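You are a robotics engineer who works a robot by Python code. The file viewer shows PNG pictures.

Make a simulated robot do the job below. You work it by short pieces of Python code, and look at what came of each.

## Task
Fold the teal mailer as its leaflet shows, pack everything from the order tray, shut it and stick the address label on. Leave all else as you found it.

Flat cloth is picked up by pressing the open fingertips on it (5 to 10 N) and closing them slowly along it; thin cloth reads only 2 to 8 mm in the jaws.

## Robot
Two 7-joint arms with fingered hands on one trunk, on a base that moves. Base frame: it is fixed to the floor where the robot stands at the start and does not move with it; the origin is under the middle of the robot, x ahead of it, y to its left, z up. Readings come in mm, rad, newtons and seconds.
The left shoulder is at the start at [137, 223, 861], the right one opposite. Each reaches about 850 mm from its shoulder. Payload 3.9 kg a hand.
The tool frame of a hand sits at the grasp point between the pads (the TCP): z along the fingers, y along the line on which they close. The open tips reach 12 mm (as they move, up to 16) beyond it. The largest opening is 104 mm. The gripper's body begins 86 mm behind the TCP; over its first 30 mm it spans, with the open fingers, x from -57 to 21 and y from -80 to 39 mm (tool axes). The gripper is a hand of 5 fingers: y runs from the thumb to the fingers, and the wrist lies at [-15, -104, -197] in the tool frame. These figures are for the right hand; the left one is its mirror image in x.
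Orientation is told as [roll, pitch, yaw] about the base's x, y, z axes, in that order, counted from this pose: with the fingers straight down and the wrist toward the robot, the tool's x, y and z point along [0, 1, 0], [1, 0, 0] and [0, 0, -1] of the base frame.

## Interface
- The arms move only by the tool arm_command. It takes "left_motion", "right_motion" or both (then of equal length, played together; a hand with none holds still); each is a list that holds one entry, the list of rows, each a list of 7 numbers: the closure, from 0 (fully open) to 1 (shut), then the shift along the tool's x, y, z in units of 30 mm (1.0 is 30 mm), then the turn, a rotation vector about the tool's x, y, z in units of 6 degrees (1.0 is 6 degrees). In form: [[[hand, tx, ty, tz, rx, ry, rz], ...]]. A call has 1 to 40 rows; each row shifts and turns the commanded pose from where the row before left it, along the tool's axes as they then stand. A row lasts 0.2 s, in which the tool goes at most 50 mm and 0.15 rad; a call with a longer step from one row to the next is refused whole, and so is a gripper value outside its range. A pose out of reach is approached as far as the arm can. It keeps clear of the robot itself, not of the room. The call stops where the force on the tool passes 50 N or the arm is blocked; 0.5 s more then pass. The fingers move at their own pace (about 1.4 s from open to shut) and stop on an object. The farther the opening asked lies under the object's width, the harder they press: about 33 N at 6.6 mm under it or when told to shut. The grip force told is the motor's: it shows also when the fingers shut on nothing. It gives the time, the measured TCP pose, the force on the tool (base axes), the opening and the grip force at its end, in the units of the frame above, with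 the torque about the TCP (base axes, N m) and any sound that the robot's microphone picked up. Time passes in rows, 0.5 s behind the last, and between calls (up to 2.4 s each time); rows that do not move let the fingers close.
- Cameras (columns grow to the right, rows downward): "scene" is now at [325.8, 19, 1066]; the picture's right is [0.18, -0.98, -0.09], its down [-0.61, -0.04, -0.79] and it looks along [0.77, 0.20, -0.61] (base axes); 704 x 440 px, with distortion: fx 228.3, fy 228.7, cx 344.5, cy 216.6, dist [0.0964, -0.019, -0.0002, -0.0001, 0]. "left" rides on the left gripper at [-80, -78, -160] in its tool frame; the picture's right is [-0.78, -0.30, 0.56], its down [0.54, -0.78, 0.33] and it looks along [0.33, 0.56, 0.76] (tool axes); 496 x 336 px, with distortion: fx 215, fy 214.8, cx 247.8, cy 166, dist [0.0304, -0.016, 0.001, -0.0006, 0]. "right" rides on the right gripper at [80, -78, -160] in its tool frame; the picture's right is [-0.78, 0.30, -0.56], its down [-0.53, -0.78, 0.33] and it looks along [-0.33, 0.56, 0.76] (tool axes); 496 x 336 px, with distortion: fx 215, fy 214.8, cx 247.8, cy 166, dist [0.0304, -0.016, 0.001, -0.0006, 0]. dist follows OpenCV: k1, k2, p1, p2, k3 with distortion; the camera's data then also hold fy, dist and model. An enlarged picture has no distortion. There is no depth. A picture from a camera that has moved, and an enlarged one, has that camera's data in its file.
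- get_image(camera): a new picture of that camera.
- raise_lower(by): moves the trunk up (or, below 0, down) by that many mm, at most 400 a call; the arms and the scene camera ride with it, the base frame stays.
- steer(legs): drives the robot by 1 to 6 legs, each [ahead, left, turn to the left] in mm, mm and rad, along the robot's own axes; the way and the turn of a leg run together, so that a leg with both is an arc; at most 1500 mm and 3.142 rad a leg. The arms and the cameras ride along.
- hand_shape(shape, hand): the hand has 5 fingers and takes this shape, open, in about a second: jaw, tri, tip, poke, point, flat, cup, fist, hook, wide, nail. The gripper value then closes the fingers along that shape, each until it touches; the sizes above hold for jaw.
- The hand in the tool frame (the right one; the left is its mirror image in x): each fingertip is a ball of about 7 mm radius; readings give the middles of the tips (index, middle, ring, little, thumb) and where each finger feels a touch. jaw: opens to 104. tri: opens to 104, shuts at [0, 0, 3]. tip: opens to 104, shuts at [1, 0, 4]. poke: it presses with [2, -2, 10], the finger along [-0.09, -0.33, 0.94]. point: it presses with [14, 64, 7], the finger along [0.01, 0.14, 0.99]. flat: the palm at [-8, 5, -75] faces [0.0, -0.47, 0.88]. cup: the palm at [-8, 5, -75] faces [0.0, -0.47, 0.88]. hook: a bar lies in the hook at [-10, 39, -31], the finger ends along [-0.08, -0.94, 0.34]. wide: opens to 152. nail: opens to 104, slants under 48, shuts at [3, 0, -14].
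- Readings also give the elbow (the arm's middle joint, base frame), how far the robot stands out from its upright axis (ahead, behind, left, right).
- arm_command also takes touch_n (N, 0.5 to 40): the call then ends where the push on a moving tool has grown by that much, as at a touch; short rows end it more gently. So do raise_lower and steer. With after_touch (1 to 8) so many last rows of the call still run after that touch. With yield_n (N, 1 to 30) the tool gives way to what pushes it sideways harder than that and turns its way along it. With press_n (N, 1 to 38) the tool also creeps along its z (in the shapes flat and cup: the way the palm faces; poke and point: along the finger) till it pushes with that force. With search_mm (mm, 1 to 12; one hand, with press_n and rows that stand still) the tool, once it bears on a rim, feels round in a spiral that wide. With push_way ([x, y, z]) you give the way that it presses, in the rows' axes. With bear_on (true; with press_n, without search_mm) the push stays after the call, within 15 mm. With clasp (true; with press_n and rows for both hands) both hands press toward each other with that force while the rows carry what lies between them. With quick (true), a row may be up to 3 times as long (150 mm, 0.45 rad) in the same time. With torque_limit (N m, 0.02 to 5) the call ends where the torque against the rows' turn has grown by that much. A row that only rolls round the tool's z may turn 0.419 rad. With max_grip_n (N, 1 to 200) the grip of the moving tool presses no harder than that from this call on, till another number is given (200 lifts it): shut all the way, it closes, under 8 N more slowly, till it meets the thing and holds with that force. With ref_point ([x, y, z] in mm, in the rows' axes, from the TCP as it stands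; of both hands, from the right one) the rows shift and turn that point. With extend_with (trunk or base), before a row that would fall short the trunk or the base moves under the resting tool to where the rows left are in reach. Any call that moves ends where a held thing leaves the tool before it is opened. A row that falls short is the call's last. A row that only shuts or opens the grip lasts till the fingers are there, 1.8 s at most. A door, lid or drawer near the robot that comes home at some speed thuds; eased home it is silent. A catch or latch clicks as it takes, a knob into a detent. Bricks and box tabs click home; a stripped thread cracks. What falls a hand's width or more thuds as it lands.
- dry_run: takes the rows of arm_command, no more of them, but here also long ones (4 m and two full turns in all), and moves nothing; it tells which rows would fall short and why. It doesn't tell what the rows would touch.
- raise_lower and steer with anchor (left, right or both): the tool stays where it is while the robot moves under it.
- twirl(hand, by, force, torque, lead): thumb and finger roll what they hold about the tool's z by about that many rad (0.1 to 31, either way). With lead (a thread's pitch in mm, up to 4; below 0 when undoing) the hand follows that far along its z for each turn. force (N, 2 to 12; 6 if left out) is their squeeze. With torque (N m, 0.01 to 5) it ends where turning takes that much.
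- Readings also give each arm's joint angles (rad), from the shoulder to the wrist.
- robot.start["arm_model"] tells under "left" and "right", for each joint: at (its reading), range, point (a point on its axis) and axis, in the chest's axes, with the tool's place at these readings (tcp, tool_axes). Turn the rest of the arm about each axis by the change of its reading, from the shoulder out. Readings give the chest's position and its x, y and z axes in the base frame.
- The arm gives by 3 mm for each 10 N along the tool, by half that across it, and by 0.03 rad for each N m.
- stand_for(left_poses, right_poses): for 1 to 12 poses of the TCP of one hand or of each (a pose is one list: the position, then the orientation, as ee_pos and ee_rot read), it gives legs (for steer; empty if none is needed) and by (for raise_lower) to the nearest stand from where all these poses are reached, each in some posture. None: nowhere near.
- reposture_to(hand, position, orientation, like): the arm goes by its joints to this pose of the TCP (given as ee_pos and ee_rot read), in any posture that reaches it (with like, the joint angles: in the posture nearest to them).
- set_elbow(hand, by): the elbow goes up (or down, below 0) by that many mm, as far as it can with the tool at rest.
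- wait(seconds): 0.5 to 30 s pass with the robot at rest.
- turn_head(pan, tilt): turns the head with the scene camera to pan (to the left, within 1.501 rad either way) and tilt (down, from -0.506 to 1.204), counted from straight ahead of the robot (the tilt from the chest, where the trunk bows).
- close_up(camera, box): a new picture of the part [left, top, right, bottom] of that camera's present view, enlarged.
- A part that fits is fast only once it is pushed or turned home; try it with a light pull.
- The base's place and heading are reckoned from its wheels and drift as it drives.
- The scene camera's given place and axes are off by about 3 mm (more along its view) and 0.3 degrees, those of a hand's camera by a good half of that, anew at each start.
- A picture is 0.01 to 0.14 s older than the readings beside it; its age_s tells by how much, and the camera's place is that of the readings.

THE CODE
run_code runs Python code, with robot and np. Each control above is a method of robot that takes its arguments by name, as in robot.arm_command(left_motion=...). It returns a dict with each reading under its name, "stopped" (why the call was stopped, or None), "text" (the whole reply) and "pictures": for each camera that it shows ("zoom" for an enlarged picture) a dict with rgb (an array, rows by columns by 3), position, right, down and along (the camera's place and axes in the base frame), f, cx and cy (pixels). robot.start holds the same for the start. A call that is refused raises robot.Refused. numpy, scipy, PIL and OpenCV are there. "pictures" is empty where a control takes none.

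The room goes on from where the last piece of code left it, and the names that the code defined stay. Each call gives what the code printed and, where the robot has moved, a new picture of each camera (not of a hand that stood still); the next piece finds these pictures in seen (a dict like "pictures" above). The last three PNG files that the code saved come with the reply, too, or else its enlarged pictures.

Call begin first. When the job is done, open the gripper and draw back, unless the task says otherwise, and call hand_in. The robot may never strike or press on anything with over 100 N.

Request:
begin()

```text
The code runs in /workdir/runs/start0.
clock: 0.0
left_ee_pos: [547.3, 245.3, 1031.6]
left_ee_rot: [0.0, 0.001, 0.001]
left_contact_force: [1.0, -0.5, 0.5]
left_ft_torque: [-0.03, 0.01, 0.0]
left_width: 103.7
left_grasp_force: 0.0
left_shape: jaw
left_fingertips: [[-6.4, 58.2, 3.2], [11.1, 58.5, 4.3], [28.0, 59.3, 0.5], [43.0, 56.6, -18.4], [0.0, -59.5, 2.1]]
left_joint angles: [2.585, 0.756, -1.054, 1.559, 1.48, -2.014, 0.763]
left_elbow: [346.6, 435.1, 998.0]
right_ee_pos: [472.3, -237.9, 1031.0]
right_ee_rot: [0.0, 0.003, 0.001]
right_contact_force: [0.3, 0.9, 0.3]
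right_ft_torque: [-0.01, 0.02, -0.03]
right_width: 103.7
right_grasp_force: 0.1
right_shape: jaw
right_fingertips: [[5.0, 58.0, 2.4], [-10.2, 59.4, 3.8], [-28.4, 59.7, 0.4], [-42.8, 57.3, -19.7], [-0.4, -59.5, 2.5]]
right_joint angles: [2.766, 0.864, -1.166, 1.756, -1.426, 2.014, -2.206]
right_elbow: [303.5, -459.6, 1018.7]
trunk travel left (down, up): [-25.0, 366.0]
robot x, y, heading: [-2.8, -2.4, 0.002]
stands out: [623.0, 462.0, 514.0, 537.0]
chest position: [105.1, -1.2, 878.0]
chest axes: [[0.8896, 0.0, -0.4568], [0.0, 1.0, 0.0], [0.4568, 0.0, 0.8896]]
head pan, tilt: [0.206, 0.188]
at 0 s; pictures: scene, right, left
```

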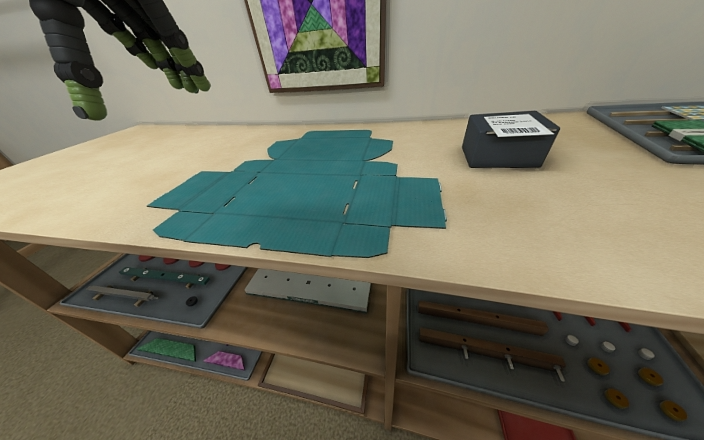

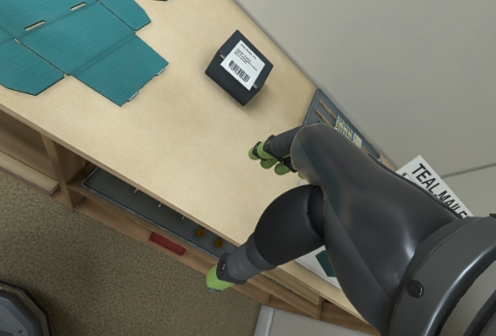

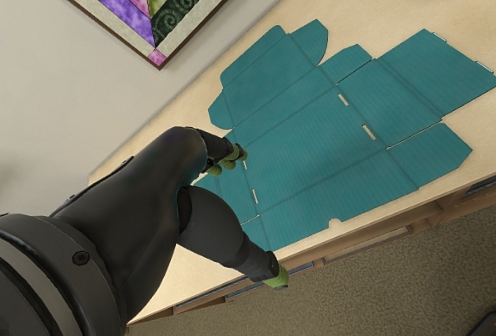

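```python
import PIL.Image as I, json
print({k:(v if k not in ('pictures','text') else None) for k,v in robot.start.items()})
def save(p,n): I.fromarray(p['rgb']).save(n)
r=robot.turn_head(pan=-0.7,tilt=0.1)
print(r['text'])
r=robot.get_image(camera='scene')
print({k:v for k,v in r['pictures']['scene'].items() if k!='rgb'})
```

```text
{'stopped': None, 'text': None, 'clock': 0.0, 'left_ee_pos': [547.3, 245.3, 1031.6], 'left_ee_rot': [0.0, 0.001, 0.001], 'left_contact_force': [1.0, -0.5, 0.5], 'left_ft_torque': [-0.03, 0.01, 0.0], 'left_width': 103.7, 'left_grasp_force': 0.0, 'left_shape': 'jaw', 'left_fingertips': [[-6.4, 58.2, 3.2], [11.1, 58.5, 4.3], [28.0, 59.3, 0.5], [43.0, 56.6, -18.4], [0.0, -59.5, 2.1]], 'left_joint angles': [2.585, 0.756, -1.054, 1.559, 1.48, -2.014, 0.763], 'left_elbow': [346.6, 435.1, 998.0], 'right_ee_pos': [472.3, -237.9, 1031.0], 'right_ee_rot': [0.0, 0.003, 0.001], 'right_contact_force': [0.3, 0.9, 0.3], 'right_ft_torque': [-0.01, 0.02, -0.03], 'right_width': 103.7, 'right_grasp_force': 0.1, 'right_shape': 'jaw', 'right_fingertips': [[5.0, 58.0, 2.4], [-10.2, 59.4, 3.8], [-28.4, 59.7, 0.4], [-42.8, 57.3, -19.7], [-0.4, -59.5, 2.5]], 'right_joint angles': [2.766, 0.864, -1.166, 1.756, -1.426, 2.014, -2.206], 'right_elbow': [303.5, -459.6, 1018.7], 'trunk travel left (down, up)': [-25.0, 366.0], 'robot x, y, heading': [-2.8, -2.4, 0.002], 'stands out': [623.0, 462.0, 514.0, 537.0], 'chest position': [105.1, -1.2, 878.0], 'chest axes': [[0.8896, 0.0, -0.4568], [0.0, 1.0, 0.0], [0.4568, 0.0, 0.8896]], 'head pan, tilt': [0.206, 0.188], 'pictures': None, 'arm_model': {'left': {'at': [2.58518, 0.7552, -1.05383, 1.5584, 1.47934, -2.01411, 0.76271], 'range': [[-1.15192, 2.96706], [-0.40143, 2.56563], [-2.56563, 2.56563], [0.03491, 2.51327], [-2.86234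, 2.86234], [-2.00713, 2.00713], [-3.00197, 3.00197]], 'point': [[36.8, 153.6, -0.4], [36.8, 223.1, -0.4], [74.4, 290.5, 60.5], [159.9, 435.0, 217.9], [157.6, 388.4, 305.0], [136.4, 260.0, 464.3], [186.0, 260.1, 440.4]], 'axis': [[0.0, -1.0, 0.0], [-0.851, 0.0, 0.5251], [-0.3824, -0.6854, -0.6196], [0.9177, -0.36, -0.1681], [0.103, 0.6244, -0.7743], [-0.2982, -0.7233, -0.6229], [-0.9014, -0.0012, 0.433]], 'slides': [False, False, False, False, False, False, False], 'tcp': [319.8, 245.3, 337.0], 'tool_axes': [[-0.0013, 1.0, 0.0001], [0.8883, 0.0011, 0.4593], [0.4593, 0.0006, -0.8883]]}, 'right': {'at': [2.76565, 0.86411, -1.16675, 1.7558, -1.42558, 2.01359, -2.20697], 'range': [[-1.15192, 2.96706], [-0.40143, 2.56563], [-2.56563, 2.56563], [0.03491, 2.51327], [-2.86234, 2.86234], [-2.00713, 2.00713], [-3.00197, 3.00197]], 'point': [[36.8, -153.5, -0.4], [36.8, -223.0, -0.4], [60.0, -297.7, 59.0], [111.9, -460.2, 213.6], [101.3, -402.6, 293.2], [69.8, -253.2, 430.9], [119.3, -253.2, 407.1]], 'axis': [[0.0, -1.0, 0.0], [0.9315, 0.0, -0.3638], [0.2362, -0.7605, 0.6049], [-0.9652, -0.2553, 0.056], [-0.1533, 0.7267, 0.6696], [-0.3491, 0.5941, -0.7247], [0.901, 0.0003, -0.4338]], 'slides': [False, False, False, False, False, False, False], 'tcp': [253.0, -238.1, 303.5], 'tool_axes': [[-0.0002, 1.0, 0.0001], [0.8887, 0.0001, 0.4585], [0.4585, 0.0002, -0.8887]]}}}
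clock: 1.6
left_ee_pos: [547.4, 245.0, 1031.5]
left_ee_rot: [0.002, 0.002, 0.001]
left_contact_force: [-0.4, 0.2, 0.6]
left_ft_torque: [-0.01, -0.01, -0.01]
left_width: 103.7
left_grasp_force: 0.1
left_shape: jaw
left_fingertips: [[-6.4, 58.2, 3.2], [11.1, 58.5, 4.3], [28.0, 59.3, 0.5], [43.0, 56.6, -18.4], [0.0, -59.5, 2.1]]
left_joint angles: [2.585, 0.754, -1.054, 1.557, 1.48, -2.014, 0.763]
left_elbow: [348.2, 436.6, 1000.0]
right_ee_pos: [472.4, -238.3, 1030.9]
right_ee_rot: [0.0, 0.004, 0.001]
right_contact_force: [-0.2, 0.1, 0.6]
right_ft_torque: [-0.04, -0.04, -0.04]
right_width: 103.7
right_grasp_force: 0.0
right_shape: jaw
right_fingertips: [[5.0, 58.0, 2.4], [-10.2, 59.4, 3.8], [-28.4, 59.7, 0.4], [-42.8, 57.3, -19.7], [-0.4, -59.5, 2.5]]
right_joint angles: [2.765, 0.864, -1.168, 1.754, -1.426, 2.014, -2.208]
right_elbow: [302.9, -457.2, 1015.4]
trunk travel left (down, up): [-25.0, 366.0]
robot x, y, heading: [-2.8, -2.4, 0.002]
stands out: [623.0, 462.0, 513.0, 537.0]
chest position: [105.1, -1.3, 878.0]
chest axes: [[0.8896, 0.0, -0.4568], [0.0, 1.0, 0.0001], [0.4568, -0.0001, 0.8896]]
head pan, tilt: [-0.698, 0.099]
{'position': array([ 311.2,  -59.3, 1082.7]), 'right': array([-0.5721, -0.7658,  0.2937]), 'down': array([-0.5226,  0.0644, -0.8501]), 'along': array([ 0.6321, -0.6399, -0.4371]), 'f': 228.3, 'cx': 344.5, 'cy': 216.6, 'fy': 228.7, 'dist': array([ 0.0964, -0.019 , -0.0002, -0.0001,  0.    ]), 'model': 'radial', 'age_s': 0.112}
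at 2 s; pictures: scene
```

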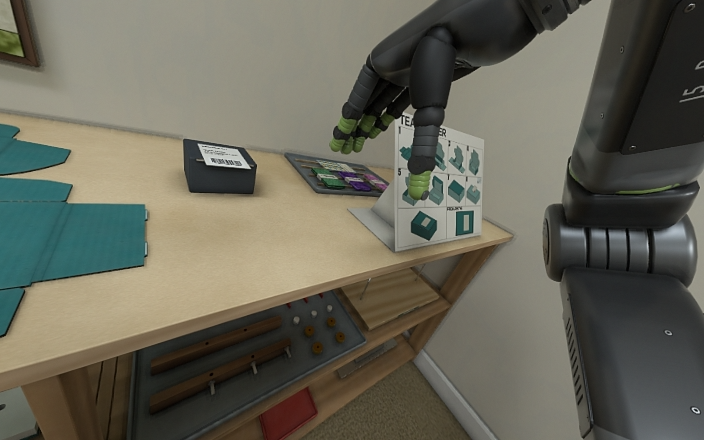

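```python
src = r'''
import numpy as np, cv2, PIL.Image as I
from scipy.spatial.transform import Rotation as Ro, Slerp
np.set_printoptions(precision=3,suppress=True,linewidth=160)
R0=np.array([[0,1,0],[1,0,0],[0,0,-1.]]).T
def rpy2R(r): return Ro.from_euler('xyz',r).as_matrix()@R0
def R2rpy(R): return Ro.from_matrix(R@R0.T).as_euler('xyz')
S={'last':None,'grip':{'left':0.,'right':0.}}
def upd(r):
    if 'left_ee_pos' in r: S['last']=r
    return r
def pose(h):
    r=S['last']; return np.array(r[h+'_ee_pos'],float), rpy2R(r[h+'_ee_rot'])
def unit(v): v=np.array(v,float); return v/np.linalg.norm(v)
def rows_between(p0,Ra,p1,Rb,n,g0,g1=None):
    if g1 is None: g1=g0
    rv=Ro.from_matrix(Ra.T@Rb).as_rotvec()
    rows=[]; R=Ra.copy()
    for i in range(n):
        d=R.T@((p1-p0)/n)
        rows.append([float(g0+(g1-g0)*(i+1)/n)]+list(d/30)+list(np.degrees(rv/n)/6))
        R=R@Ro.from_rotvec(rv/n).as_matrix()
    return rows
def nrows(p0,Ra,p1,Rb,step=30,rstep=0.12):
    a=np.linalg.norm(Ro.from_matrix(Ra.T@Rb).as_rotvec())
    return int(max(1,np.ceil(np.linalg.norm(p1-p0)/step),np.ceil(a/rstep)))
def path_rows(h,wps,step=30,rstep=0.12,g=None,start=None):
    p,R=pose(h) if start is None else start
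    rows=[]; g=S['grip'][h] if g is None else g
    for w in wps:
        p1=np.array(w[0],float) if w[0] is not None else p; R1=w[1] if len(w)>1 and w[1] is not None else R
        if len(w)>2 and w[2] is not None: g=w[2]
        rows+=rows_between(p,R,p1,R1,nrows(p,R,p1,R1,step,rstep),g)
        p,R=p1,R1
    return rows
def brief(r,hs=('left','right')):
    for h in hs:
        print(h,'pos',r[h+'_ee_pos'],'rot',r[h+'_ee_rot'],'F',r[h+'_contact_force'],'T',r[h+'_ft_torque'],'w',r[h+'_width'],'gf',r[h+'_grasp_force'])
    ex=[l for l in r['text'].split('\n') if not any(l.startswith(k) for k in ('clock','left_ee','right_ee','left_contact','right_contact','left_ft','right_ft','left_width','right_width','left_grasp','right_grasp','left_shape','right_shape','left_fingertips','right_fingertips','left_joint','right_joint','left_elbow','right_elbow','trunk travel','robot x','stands out','chest','head pan'))]
    print('  stopped:',r['stopped'],'|',' ; '.join(ex))
def send(h,rows,quiet=False,**kw):
    r=None
    for i in range(0,len(rows),40):
        ch=[[float(x) for x in row] for row in rows[i:i+40]]
        r=upd(robot.arm_command(**{h+'_motion':[ch]},**kw))
        S['grip'][h]=ch[-1][0]
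        if r['stopped']: break
    if not quiet: brief(r,(h,))
    return r
def go(h,p=None,R=None,g=None,step=30,rstep=0.12,quiet=False,**kw):
    return send(h,path_rows(h,[(p,R,g)],step,rstep),quiet,**kw)
def gopath(h,wps,step=30,rstep=0.12,quiet=False,**kw):
    return send(h,path_rows(h,wps,step,rstep),quiet,**kw)
def rel(h,d,**kw):
    return go(h,pose(h)[0]+np.array(d,float),**kw)
def dry(h,wps,start=None):
    rows=path_rows(h,wps,step=100,rstep=0.3,start=start)
    r=robot.dry_run(**{h+'_motion':[[[float(x) for x in q] for q in rows]]}); return r['text']
def save(p,n,scale=1):
    im=I.fromarray(p['rgb'])
    if scale!=1: im=im.resize((int(im.width*scale),int(im.height*scale)),I.LANCZOS)
    im.save(n)
def Kd(p):
    K=np.array([[p['f'],0,p['cx']],[0,p.get('fy',p['f']),p['cy']],[0,0,1.]])
    return K,np.array(p.get('dist',np.zeros(5)),float)
def ray(p,u,v):
    K,d=Kd(p)
    x,y=cv2.undistortPointsIter(np.array([[[u,v]]],float),K,d,None,None,(3,100,1e-9))[0,0]
    return np.array(p['position'],float), unit(x*np.array(p['right'])+y*np.array(p['down'])+np.array(p['along']))
def onz(p,u,v,z):
    o,d=ray(p,u,v); return o+d*(z-o[2])/d[2]
def proj(p,P):
    P=np.atleast_2d(np.array(P,float))-np.array(p['position'])
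    C=np.stack([P@np.array(p['right']),P@np.array(p['down']),P@np.array(p['along'])],1)
    K,d=Kd(p)
    return cv2.projectPoints(C,np.zeros(3),np.zeros(3),K,d)[0][:,0]
def tri(obs):
    A=np.zeros((3,3));b=np.zeros(3);rs=[]
    for p,u,v in obs:
        o,d=ray(p,u,v);M=np.eye(3)-np.outer(d,d);A+=M;b+=M@o;rs.append((o,M))
    X=np.linalg.solve(A,b)
    return X,[float(np.linalg.norm(M@(X-o))) for o,M in rs]
def zoom(cam,box,name=None):
    r=robot.close_up(camera=cam,box=[int(b) for b in box]); p=r['pictures']['zoom']
    if name: save(p,name)
    return p
def pic(cam):
    return robot.get_image(camera=cam)['pictures'][cam]
def ortho(p,z,x0,x1,y0,y1,s=2,name=None,grid=50):
    xs=np.arange(x1,x0,-1/s); ys=np.arange(y1,y0,-1/s)
    X,Y=np.meshgrid(xs,ys,indexing='ij')
    P=np.stack([X.ravel(),Y.ravel(),np.full(X.size,z)],1)-np.array(p['position'])
    C=np.stack([P@np.array(p['right']),P@np.array(p['down']),P@np.array(p['along'])],1)
    K,d=Kd(p); x=C[:,0]/C[:,2]; y=C[:,1]/C[:,2]; r2=x*x+y*y
    k=1+d[0]*r2+d[1]*r2*r2+d[4]*r2**3
    xd=x*k+2*d[2]*x*y+d[3]*(r2+2*x*x); yd=y*k+d[2]*(r2+2*y*y)+2*d[3]*x*y
    u=K[0,0]*xd+K[0,2]; v=K[1,1]*yd+K[1,2]
    bad=(C[:,2]<=0)|(r2>3.5); u[bad]=-10
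    im=cv2.remap(p['rgb'],u.reshape(X.shape).astype('f4'),v.reshape(X.shape).astype('f4'),cv2.INTER_CUBIC)
    if grid:
        im=im.copy()
        for gx in np.arange(np.ceil(x0/grid)*grid,x1,grid):
            r_=int((x1-gx)*s); cv2.putText(im,str(int(gx)),(0,r_),0,0.4,(255,0,0),1)
            for gy in np.arange(np.ceil(y0/grid)*grid,y1,grid):
                c_=int((y1-gy)*s); cv2.drawMarker(im,(c_,r_),(255,0,0),0,7,1)
        for gy in np.arange(np.ceil(y0/grid)*grid,y1,grid):
            cv2.putText(im,str(int(gy)),(int((y1-gy)*s),12),0,0.4,(255,0,0),1)
    if name: I.fromarray(im).save(name)
    return im
'''
open('lib.py','w').write(src); exec(src)
upd(robot.wait(seconds=0.5))
go('right',[480,-120,1080])
p=zoom('scene',[380,100,510,260],'a.png')
```

```text
right pos [477.5, -120.0, 1080.4] rot [0.0, 0.003, 0.001] F [-0.1, -0.8, 0.2] T [0.01, 0.0, -0.01] w 103.7 gf 0.0
  stopped: None | right joints allow a turn about the tool's z of: [0.175, -1.047]
at 4 s; pictures: scene, right, a.png
```

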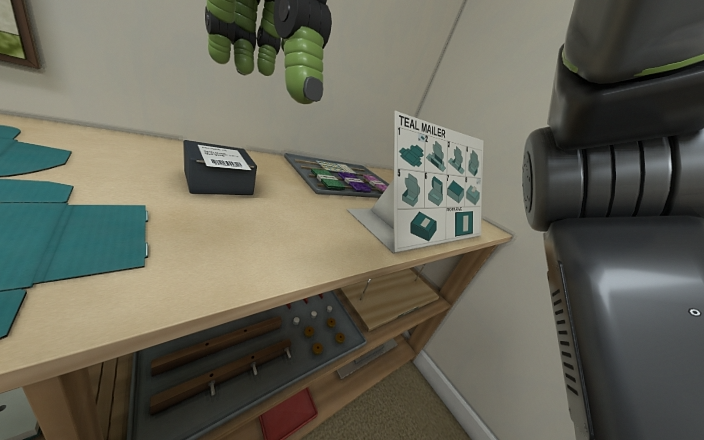

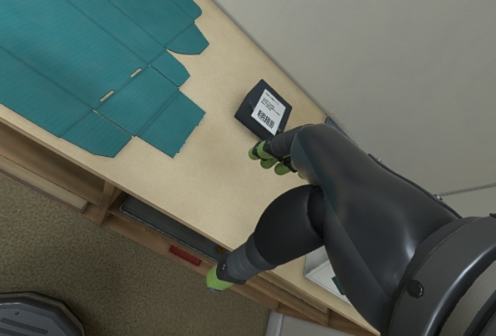

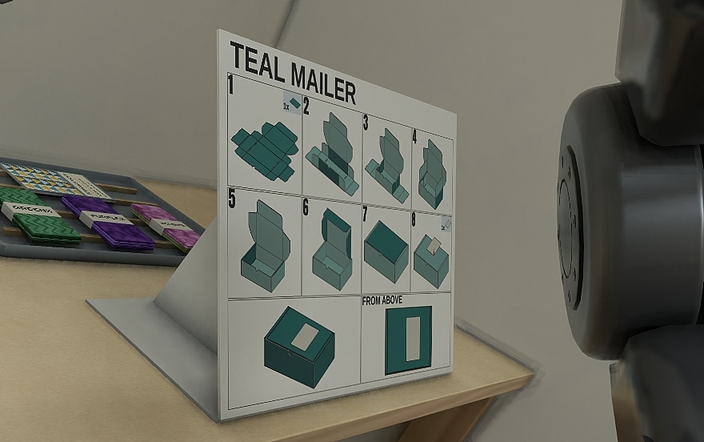

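```python
p=zoom('scene',[394,122,442,172],'a.png')
p=zoom('scene',[438,130,486,180],'b.png')
p=zoom('scene',[394,165,484,250],'c.png')
print(p['rgb'].shape)
```

```text
(442, 704, 3)
at 4 s; pictures: a.png, b.png, c.png
```

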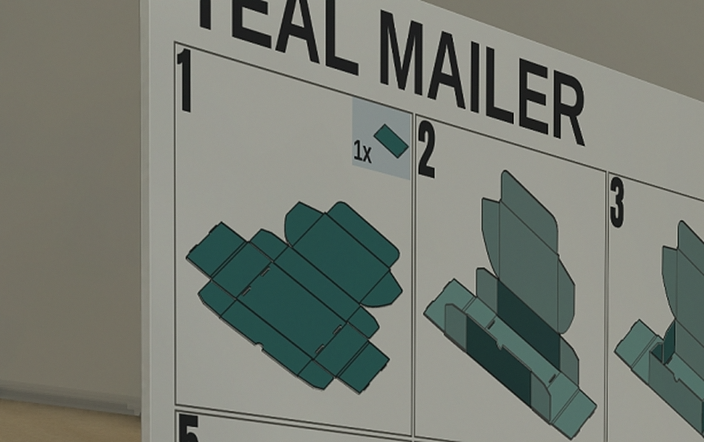

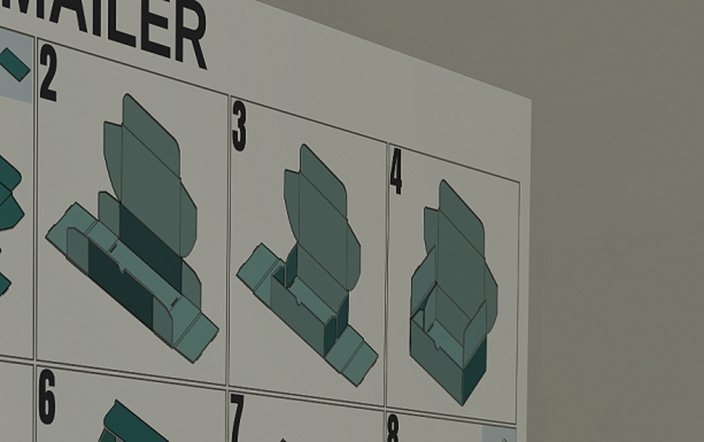

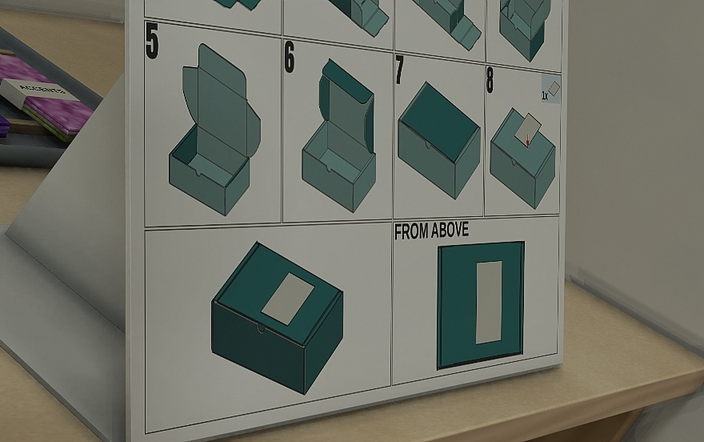

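```python
p=zoom('scene',[394,168,448,210],'a.png')
p=zoom('scene',[436,170,486,240],'b.png')
p=zoom('scene',[280,140,400,210],'c.png')
```

```text
at 4 s; pictures: a.png, b.png, c.png
```

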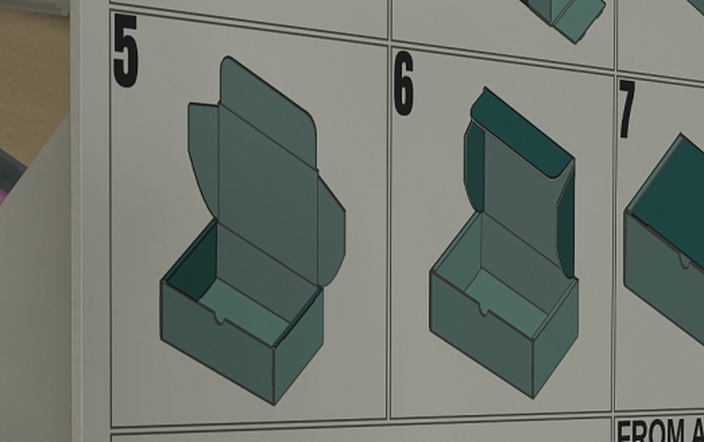

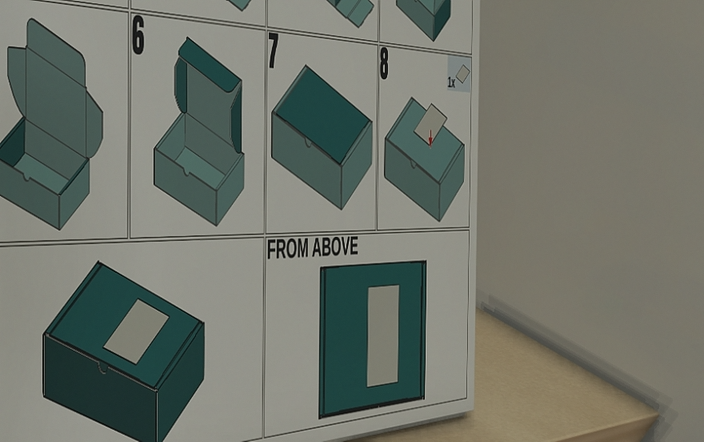

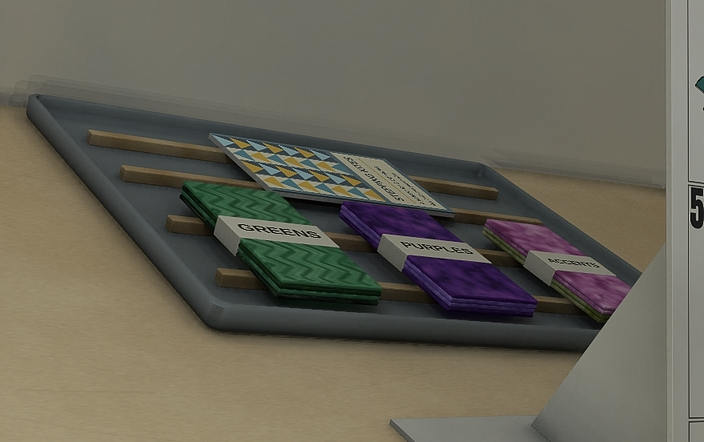

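```python
P=robot.start['pictures']
sc,lf,rt=P['scene'],P['left'],P['right']
print(tri([(sc,445,228),(lf,495,80) ]))
print(tri([(sc,388,253),(lf,473,150),(rt,36,95)]))
print(tri([(sc,254,244),(lf,335,220)]))
print(tri([(sc,445,228),(rt,121,106)]))
print(tri([(sc,438,179),(rt,168,64),(lf,424,29)]))
upd(robot.turn_head(pan=0.3,tilt=0.15))
upd(robot.raise_lower(by=200))
brief(S['last']); print(S['last']['text'])
```

```text
(array([629.496, -63.563, 811.273]), [1.0103623383963984, 1.0103623383962526])
(array([556.688,  23.011, 821.782]), [0.9482696310521493, 0.7113979652097896, 0.819494539116592])
(array([548.904, 219.884, 833.314]), [3.6681882090371336, 3.6681882090369933])
(array([615.785, -60.852, 823.089]), [0.4487004378475244, 0.4487004378476577])
(array([765.984, -66.938, 822.57 ]), [2.831088920819577, 1.9622872149380228, 2.0390852890402438])
left pos [548.1, 245.8, 1228.1] rot [-0.002, 0.002, -0.001] F [0.9, 0.4, -0.6] T [-0.02, 0.0, -0.03] w 103.7 gf 0.1
right pos [479.0, -118.9, 1280.1] rot [-0.001, 0.001, 0.002] F [-0.2, -0.2, -0.5] T [0.02, 0.0, -0.02] w 103.7 gf 0.1
  stopped: None | 
clock: 8.9
left_ee_pos: [548.1, 245.8, 1228.1]
left_ee_rot: [-0.002, 0.002, -0.001]
left_contact_force: [0.9, 0.4, -0.6]
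left_ft_torque: [-0.02, 0.0, -0.03]
left_width: 103.7
left_grasp_force: 0.1
left_shape: jaw
left_fingertips: [[-6.4, 58.2, 3.2], [11.1, 58.5, 4.3], [28.0, 59.3, 0.5], [43.0, 56.6, -18.4], [0.0, -59.5, 2.1]]
left_joint angles: [1.913, 0.579, -0.803, 1.358, 1.091, -1.984, 0.545]
left_elbow: [311.5, 390.6, 1186.4]
right_ee_pos: [479.0, -118.9, 1280.1]
right_ee_rot: [-0.001, 0.001, 0.002]
right_contact_force: [-0.2, -0.2, -0.5]
right_ft_torque: [0.02, 0.0, -0.02]
right_width: 103.7
right_grasp_force: 0.1
right_shape: jaw
right_fingertips: [[5.0, 58.0, 2.4], [-10.2, 59.4, 3.8], [-28.4, 59.7, 0.4], [-42.8, 57.3, -19.7], [-0.4, -59.5, 2.5]]
right_joint angles: [2.307, 0.466, -1.241, 1.403, -1.639, 1.888, -2.218]
right_elbow: [278.2, -353.0, 1287.0]
trunk travel left (down, up): [-225.0, 166.0]
robot x, y, heading: [-2.8, -2.4, 0.002]
stands out: [624.0, 404.0, 471.0, 429.0]
chest position: [2.3, 0.4, 1108.2]
chest axes: [[0.9947, -0.0001, -0.1027], [0.0, 1.0, -0.0005], [0.1027, 0.0005, 0.9947]]
head pan, tilt: [0.298, 0.15]
at 9 s; pictures: scene, right, left
```

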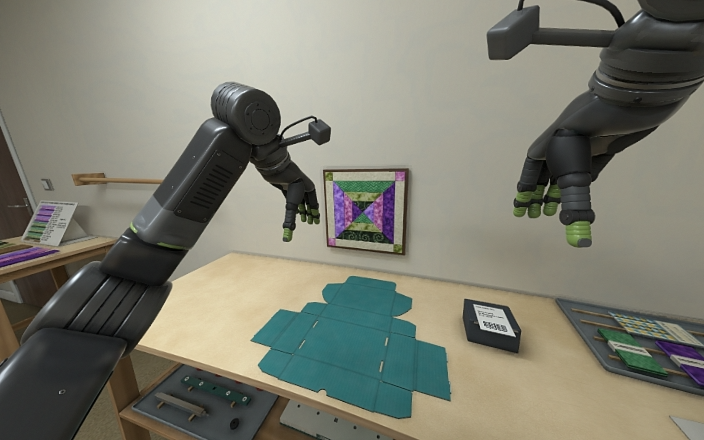

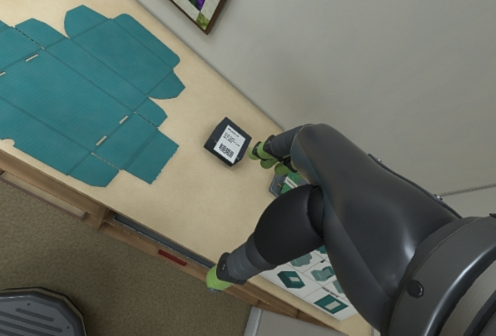

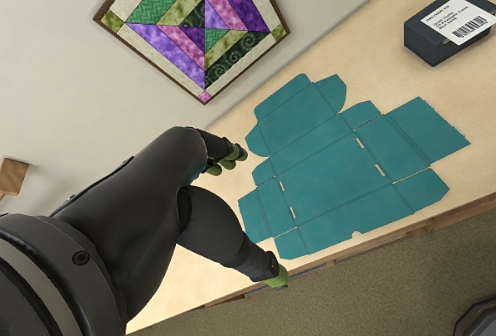

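```python
p=zoom('scene',[0,190,130,290],'a.png')
p=zoom('scene',[240,265,470,430])
ortho(p,822,480,1150,-120,620,s=1.5,name='b.png')
upd(robot.turn_head(pan=-0.5,tilt=0.55))
p=pic('scene')
ortho(p,822,400,1250,-1000,0,s=1.1,name='c.png')
```

```text
at 10 s; pictures: scene, a.png, b.png, c.png
```

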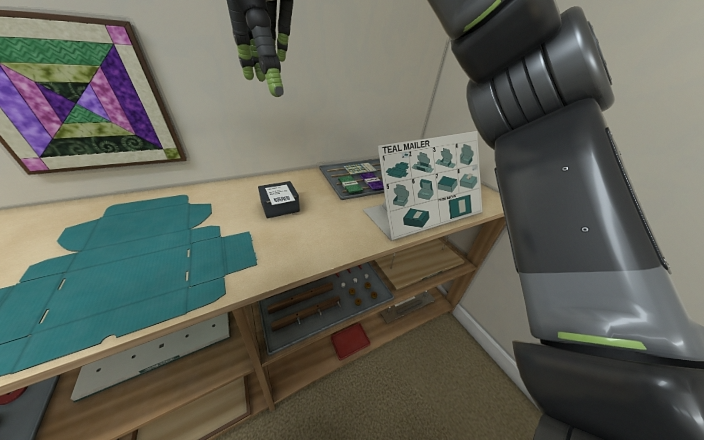

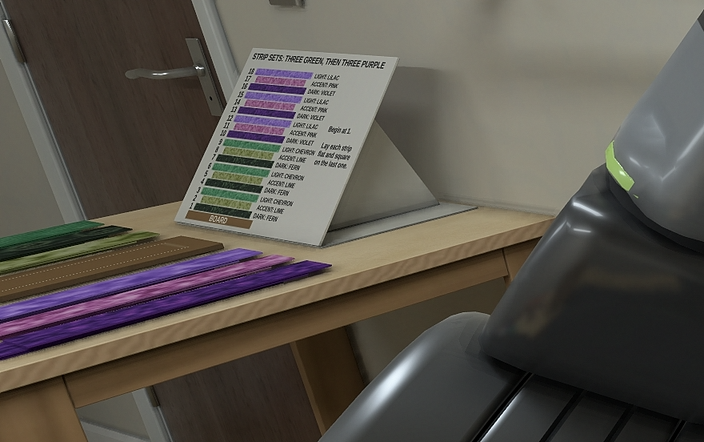

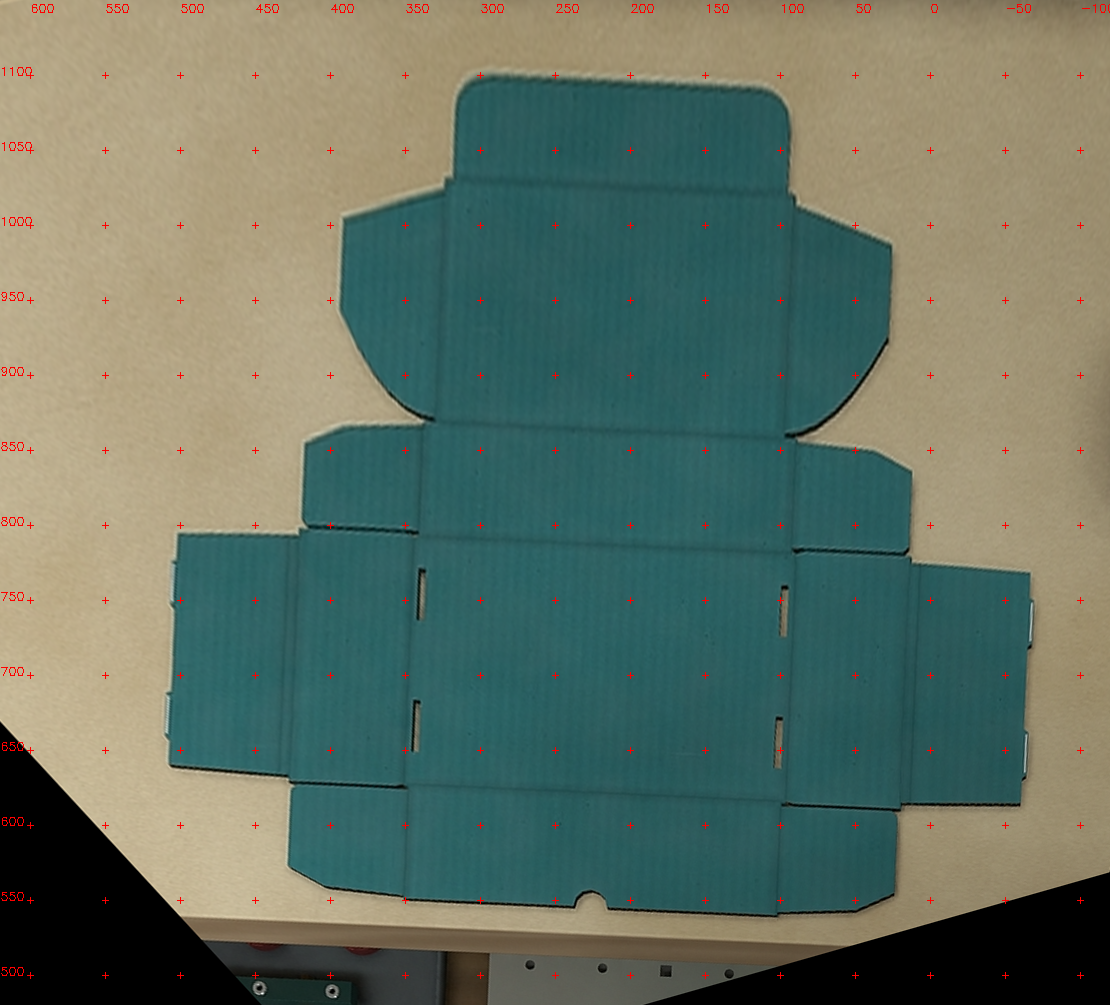

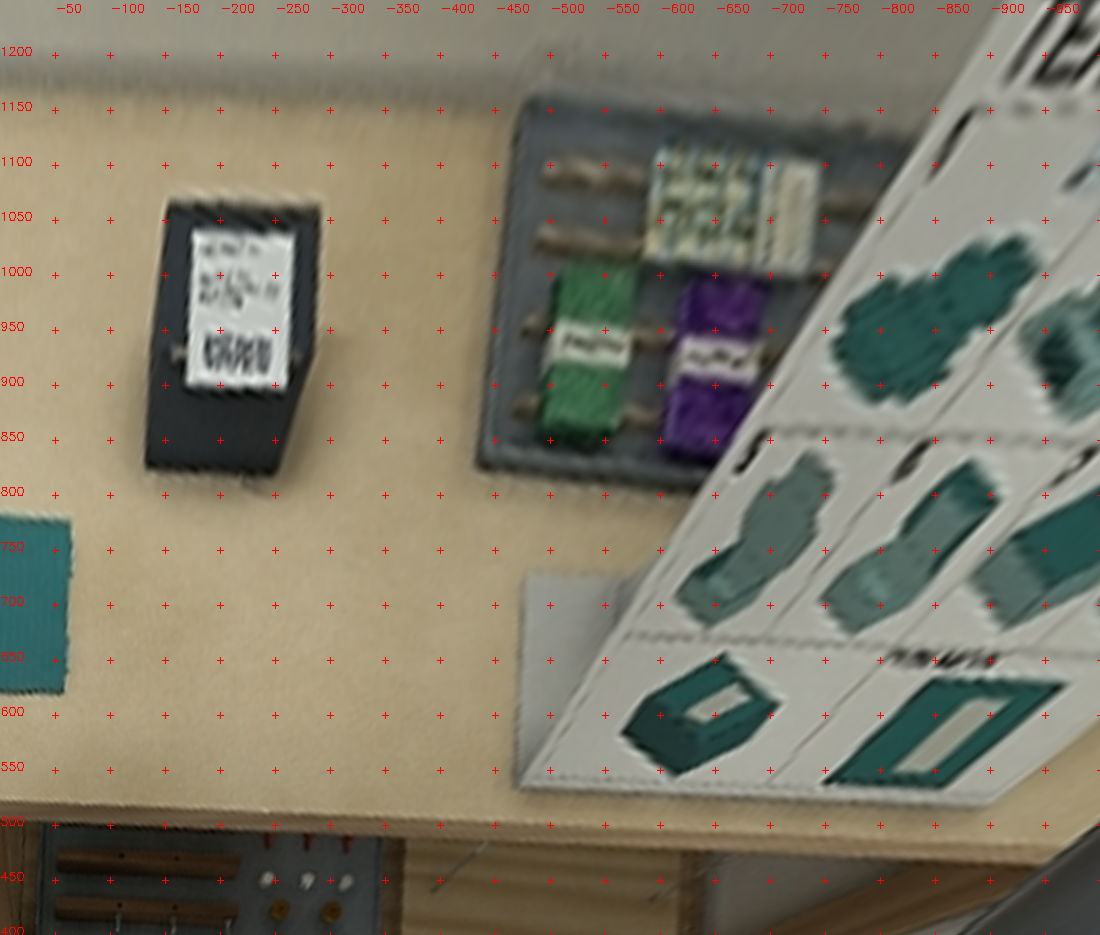

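```python
p=zoom('scene',[372,125,490,245])
save(p,'a.png')
pr=pic('right')
ortho(pr,0,-200,900,-500,700,s=0.7,name='b.png',grid=100)
p=zoom('scene',[250,175,310,225],'c.png')
```

```text
at 10 s; pictures: a.png, b.png, c.png
```

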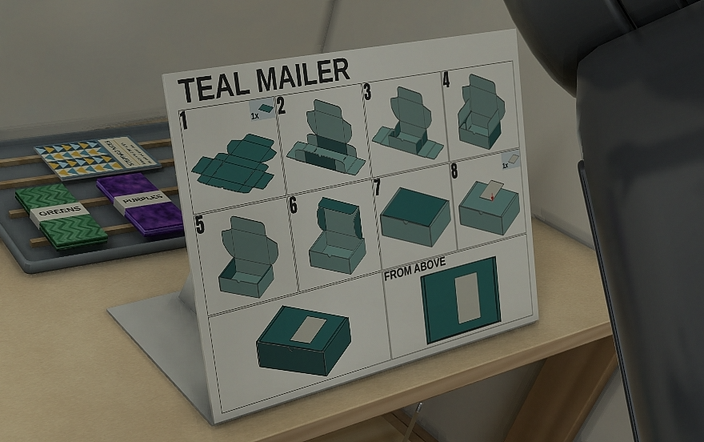

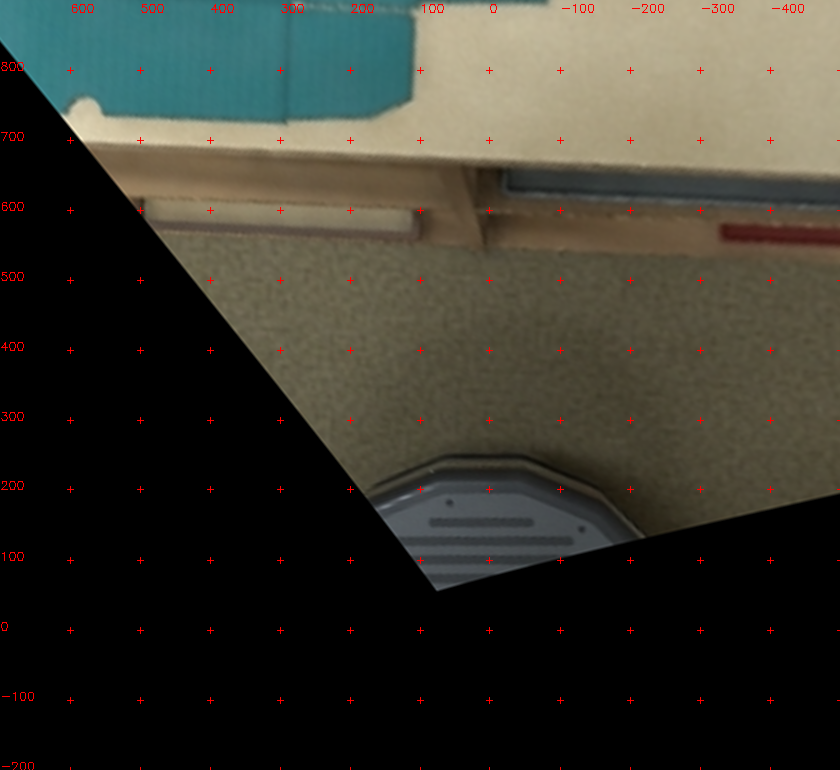

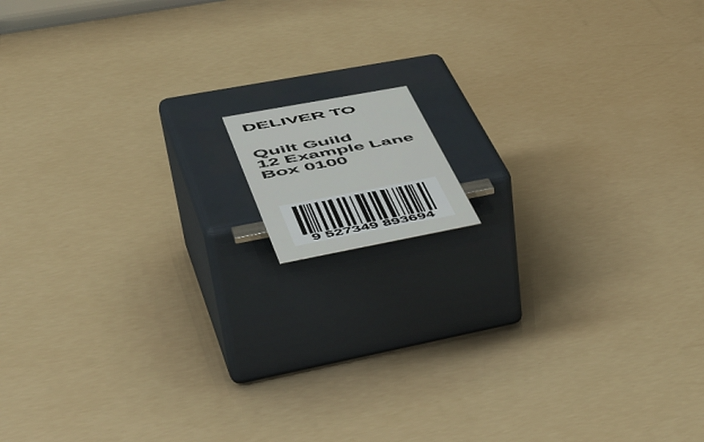

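```python
go('right',[480,-240,1230],quiet=True)
r=upd(robot.steer(legs=[[150,245,0],[0,0,-0.042]]))
r=upd(robot.turn_head(pan=0,tilt=0.75))
print(r['text'])
p=pic('scene'); print({k:v for k,v in p.items() if k!='rgb'})
```

```text
clock: 16.8
left_ee_pos: [704.4, 467.0, 1230.8]
left_ee_rot: [-0.003, 0.0, -0.039]
left_contact_force: [0.8, 0.0, -0.2]
left_ft_torque: [0.03, -0.01, -0.02]
left_width: 103.7
left_grasp_force: 0.1
left_shape: jaw
left_fingertips: [[-6.4, 58.2, 3.2], [11.1, 58.5, 4.3], [28.0, 59.3, 0.5], [43.0, 56.6, -18.4], [0.0, -59.5, 2.1]]
left_joint angles: [1.918, 0.578, -0.803, 1.353, 1.089, -1.984, 0.541]
left_elbow: [472.6, 621.3, 1184.6]
right_ee_pos: [618.5, -17.7, 1231.9]
right_ee_rot: [0.0, 0.0, -0.037]
right_contact_force: [0.3, -0.4, 0.1]
right_ft_torque: [0.0, -0.01, 0.0]
right_width: 103.7
right_grasp_force: 0.0
right_shape: jaw
right_fingertips: [[5.0, 58.0, 2.4], [-10.2, 59.4, 3.8], [-28.4, 59.7, 0.4], [-42.8, 57.3, -19.7], [-0.4, -59.5, 2.5]]
right_joint angles: [2.295, 0.822, -1.354, 1.6, -1.581, 1.77, -2.368]
right_elbow: [360.6, -214.9, 1245.9]
trunk travel left (down, up): [-224.0, 167.0]
robot x, y, heading: [148.1, 244.5, -0.039]
stands out: [623.0, 405.0, 470.0, 523.0]
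chest position: [148.7, 242.8, 1108.7]
chest axes: [[0.994, -0.0377, -0.1026], [0.0379, 0.9993, 0.0002], [0.1025, -0.0041, 0.9947]]
head pan, tilt: [0.0, 0.752]
{'position': array([ 273.4,  237.8, 1313.5]), 'right': array([-0.038, -0.999, -0.   ]), 'down': array([-0.754,  0.029, -0.656]), 'along': array([ 0.656, -0.025, -0.754]), 'f': 228.3, 'cx': 344.5, 'cy': 216.6, 'fy': 228.7, 'dist': array([ 0.096, -0.019, -0.   , -0.   ,  0.   ]), 'model': 'radial', 'age_s': 0.101}
at 17 s; pictures: scene, right, left
```

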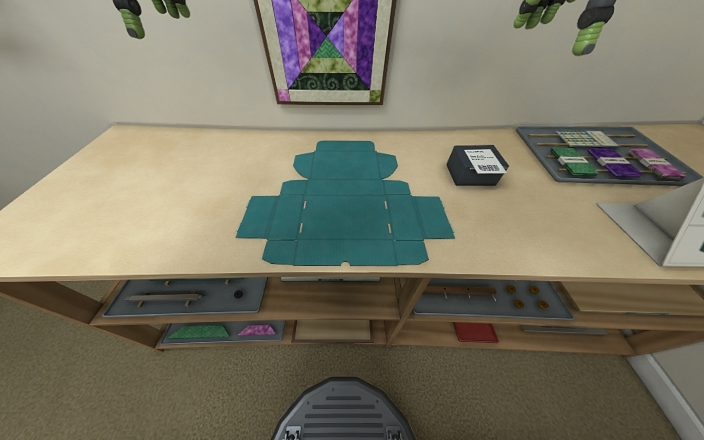

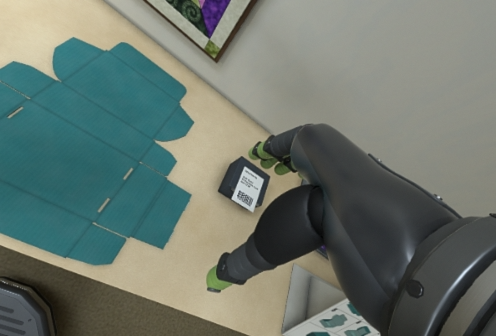

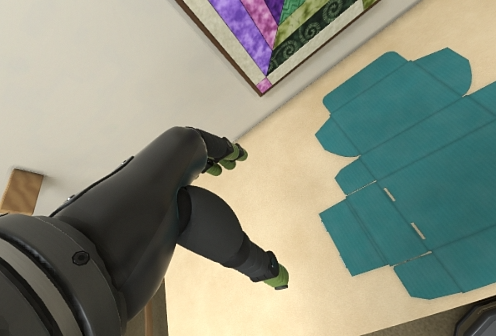

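```python
p=zoom('scene',[228,130,462,276]); Z0=p
ortho(p,823,500,1130,-100,550,s=1.8,name='a.png')
p=zoom('scene',[370,185,465,275],'b.png')
p=zoom('right',[40,120,200,280],'c.png')
```

```text
at 17 s; pictures: a.png, b.png, c.png
```

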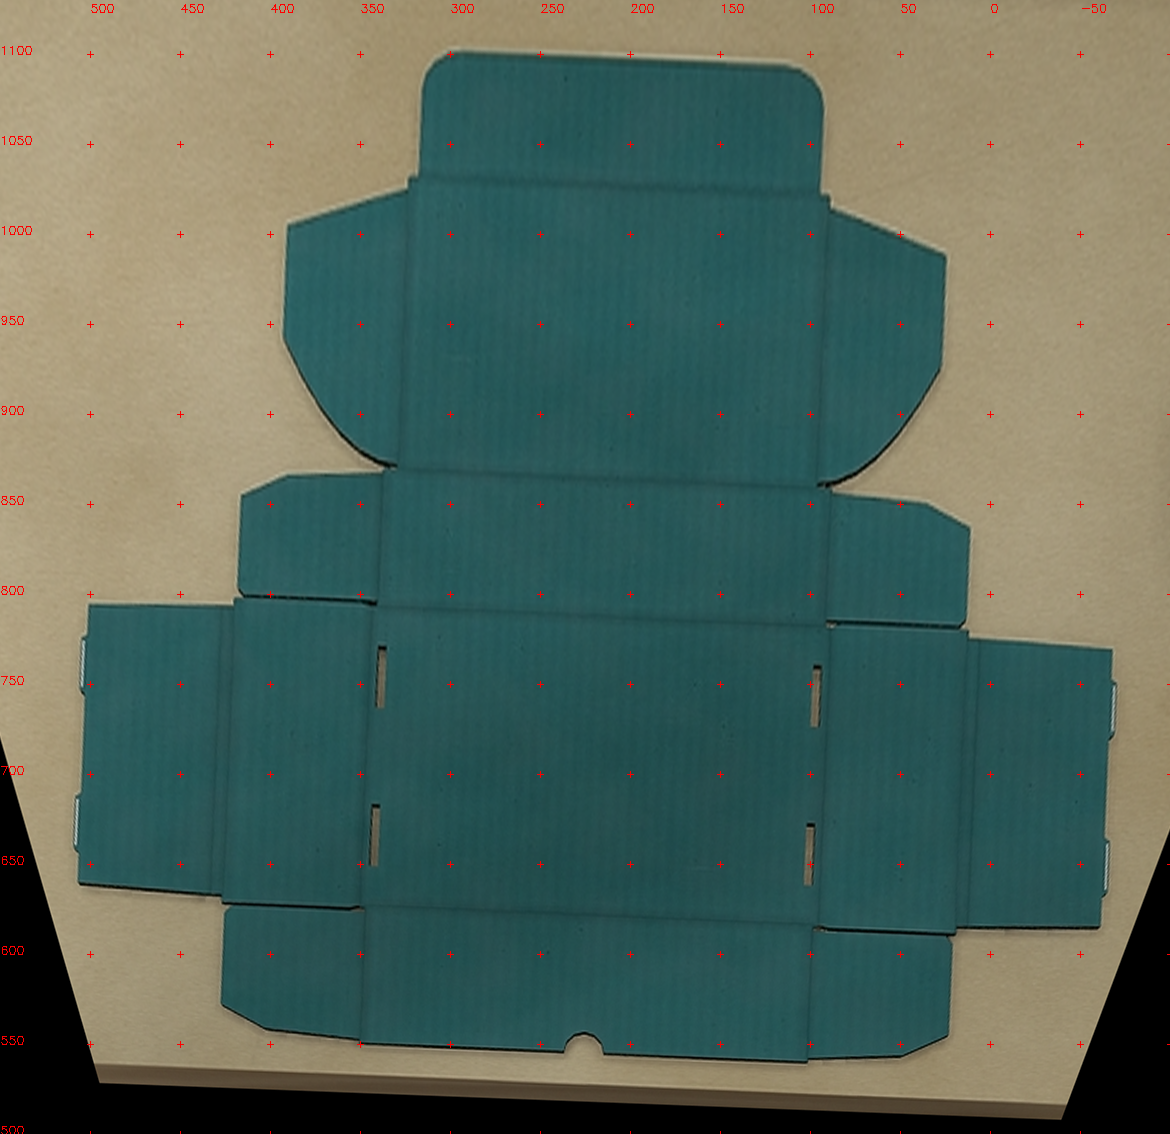

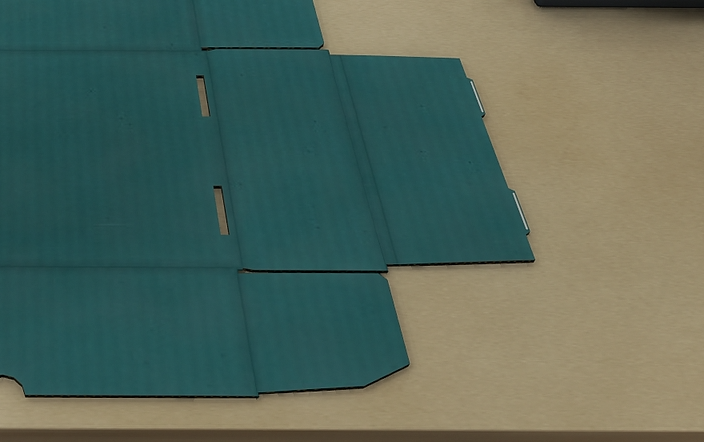

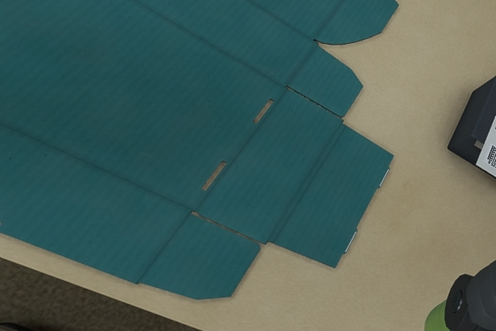

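```python
Rt=rpy2R([0,0,np.pi/2])
print(dry('right',[([620,200,1000],Rt)]))
```

```text
right hand would fall short: row 4, 5, 6 (row 4: joint 7 at its end (1 is at the shoulder); short by 24.0 mm and 0.122 rad; another posture of the arm reaches the last pose; with extend_with the robot looks for a place from which the rows are in reach)
right fingertips at the last pose, as now bent (base frame): [[614.0, 259.0, 996.0], [631.0, 260.0, 995.0], [648.0, 260.0, 999.0], [663.0, 258.0, 1018.0], [620.0, 142.0, 997.0]]
at 17 s; pictures: scene
```

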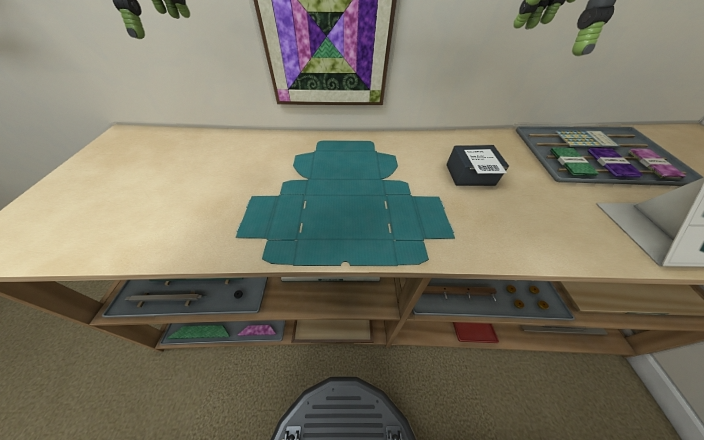

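```python
src2=r'''
from scipy.optimize import least_squares
AM=robot.start['arm_model']
def chest():
    r=S['last']; return np.array(r['chest position'],float), np.array(r['chest axes'],float).T
def fk(h,q,ch=None,full=False):
    m=AM[h]; Rm=np.eye(3); t=np.zeros(3); pts=[]
    for i in range(7):
        a=np.array(m['axis'][i]); c=np.array(m['point'][i])
        pts.append(Rm@c+t)
        Ri=Ro.from_rotvec(unit(a)*(q[i]-m['at'][i])).as_matrix()
        t=Rm@(c-Ri@c)+t; Rm=Rm@Ri
    cp,cR=chest() if ch is None else ch
    p=cR@(Rm@np.array(m['tcp'])+t)+cp; R=cR@Rm@np.array(m['tool_axes']).T
    if full: return p,R,[cR@x+cp for x in pts]
    return p,R
def ik(h,p,R,q0=None,ch=None,margin=0.03,w=2.0):
    rg=np.array(AM[h]['range']); lo,hi=rg[:,0]+margin,rg[:,1]-margin
    if q0 is None: q0=np.array(S['last'][h+'_joint angles'])
    q0=np.clip(q0,lo+1e-4,hi-1e-4)
    if ch is None: ch=chest()
    def f(q):
        pp,RR=fk(h,q,ch)
        return np.r_[pp-p,300*Ro.from_matrix(RR@R.T).as_rotvec(),w*(q-q0)]
    s=least_squares(f,q0,bounds=(lo,hi),max_nfev=60)
    e=f(s.x); return s.x,np.linalg.norm(e[:3]),np.linalg.norm(e[3:6])/300
def qnow(h): return np.array(S['last'][h+'_joint angles'])
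'''
open('lib.py','a').write(src2); exec(src2)
for h in ('left','right'):
    p,R=fk(h,qnow(h)); print(p,R2rpy(R),pose(h)[0])
qa=qnow('right').copy(); qb=qa.copy(); qb[4]+=np.pi; qb[5]*=-1; qb[6]+=np.pi
print(fk('right',qb))
for yaw in (-90,-45,0,45,90,135):
    for nm,q0 in (('a',qa),('b',qb)):
        q,e,er=ik('right',np.array([700,150,850]),rpy2R([0,0,np.radians(yaw)]),q0)
        print(yaw,nm,q,round(e,1),round(er,3),fk('right',q,full=True)[2][3])
    q,e,er=ik('left',np.array([700,290,850]),rpy2R([0,0,np.radians(-yaw)]))
    print(yaw,'L',q,round(e,1),round(er,3))
```

```text
[ 699.98   467.748 1232.052] [-0.002 -0.005 -0.038] [ 704.4  467.  1230.8]
[ 614.408  -16.466 1233.96 ] [-0.    -0.003 -0.036] [ 618.5  -17.7 1231.9]
(array([ 614.3  ,  -16.402, 1233.899]), array([[ 0.036,  0.999,  0.003],
       [ 0.999, -0.036, -0.   ],
       [-0.   ,  0.003, -1.   ]]))
-90 a [ 1.638  0.034 -1.722  1.066 -1.889  1.961 -0.624] 0.0 0.0 [ 504.662   14.711 1091.035]
-90 b [ 1.638  0.034 -1.722  1.065  1.253 -1.961  2.517] 0.0 0.0 [ 504.662   14.731 1091.028]
-90 L [ 1.643  0.011 -1.733  1.032  1.303 -1.977  2.583] 0.0 0.0
-45 a [ 1.631  0.269 -1.697  1.526 -2.186  1.714 -1.135] 0.0 0.0 [ 494.674  -61.554 1089.414]
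-45 b [ 1.631  0.269 -1.697  1.525  0.956 -1.714  2.006] 0.0 0.0 [ 494.68   -61.535 1089.441]
-45 L [ 1.342  0.22  -1.304  1.504  0.61  -1.977  1.856] 0.0 0.0
0 a [ 1.583  0.516 -1.636  1.735 -2.289  1.267 -1.826] 0.0 0.0 [ 464.656 -136.682 1077.485]
0 b [ 1.583  0.516 -1.636  1.734  0.853 -1.267  1.315] 0.0 0.0 [ 464.668 -136.667 1077.527]
0 L [ 1.2    0.426 -1.142  1.745  0.577 -1.58   1.121] 0.0 0.0
45 a [ 1.536  0.627 -1.557  1.609 -1.809  0.875 -2.931] 0.0 0.0 [ 444.463 -167.713 1067.747]
45 b [ 1.536  0.627 -1.557  1.609  1.333 -0.875  0.21 ] 0.0 0.0 [ 444.47  -167.7   1067.727]
45 L [ 1.159  0.536 -1.023  1.657  1.021 -1.216  0.196] 0.0 0.0
90 a [ 2.126  0.37  -2.536  1.814 -1.82   0.013 -2.972] 63.9 0.364 [ 457.58   -99.953 1226.161]
90 b [ 1.387  0.462 -1.243  1.204  1.788 -1.275 -0.979] 0.0 0.0 [ 463.108 -121.499 1026.371]
90 L [ 1.15   0.366 -0.807  1.282  1.415 -1.481 -0.859] 0.0 0.0
135 a [ 1.555 -0.028 -2.536  0.065 -2.832 -1.893 -2.161] 29.0 0.434 [ 500.393   27.037 1050.576]
135 b [ 1.478  0.12  -1.223  0.596  1.809 -1.814 -1.872] 0.1 0.0 [ 498.542  -14.157 1048.797]
135 L [ 1.335  0.103 -0.807  0.72   1.444 -1.906 -1.737] 0.1 0.0
at 17 s; pictures: none, as the robot has not moved
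```

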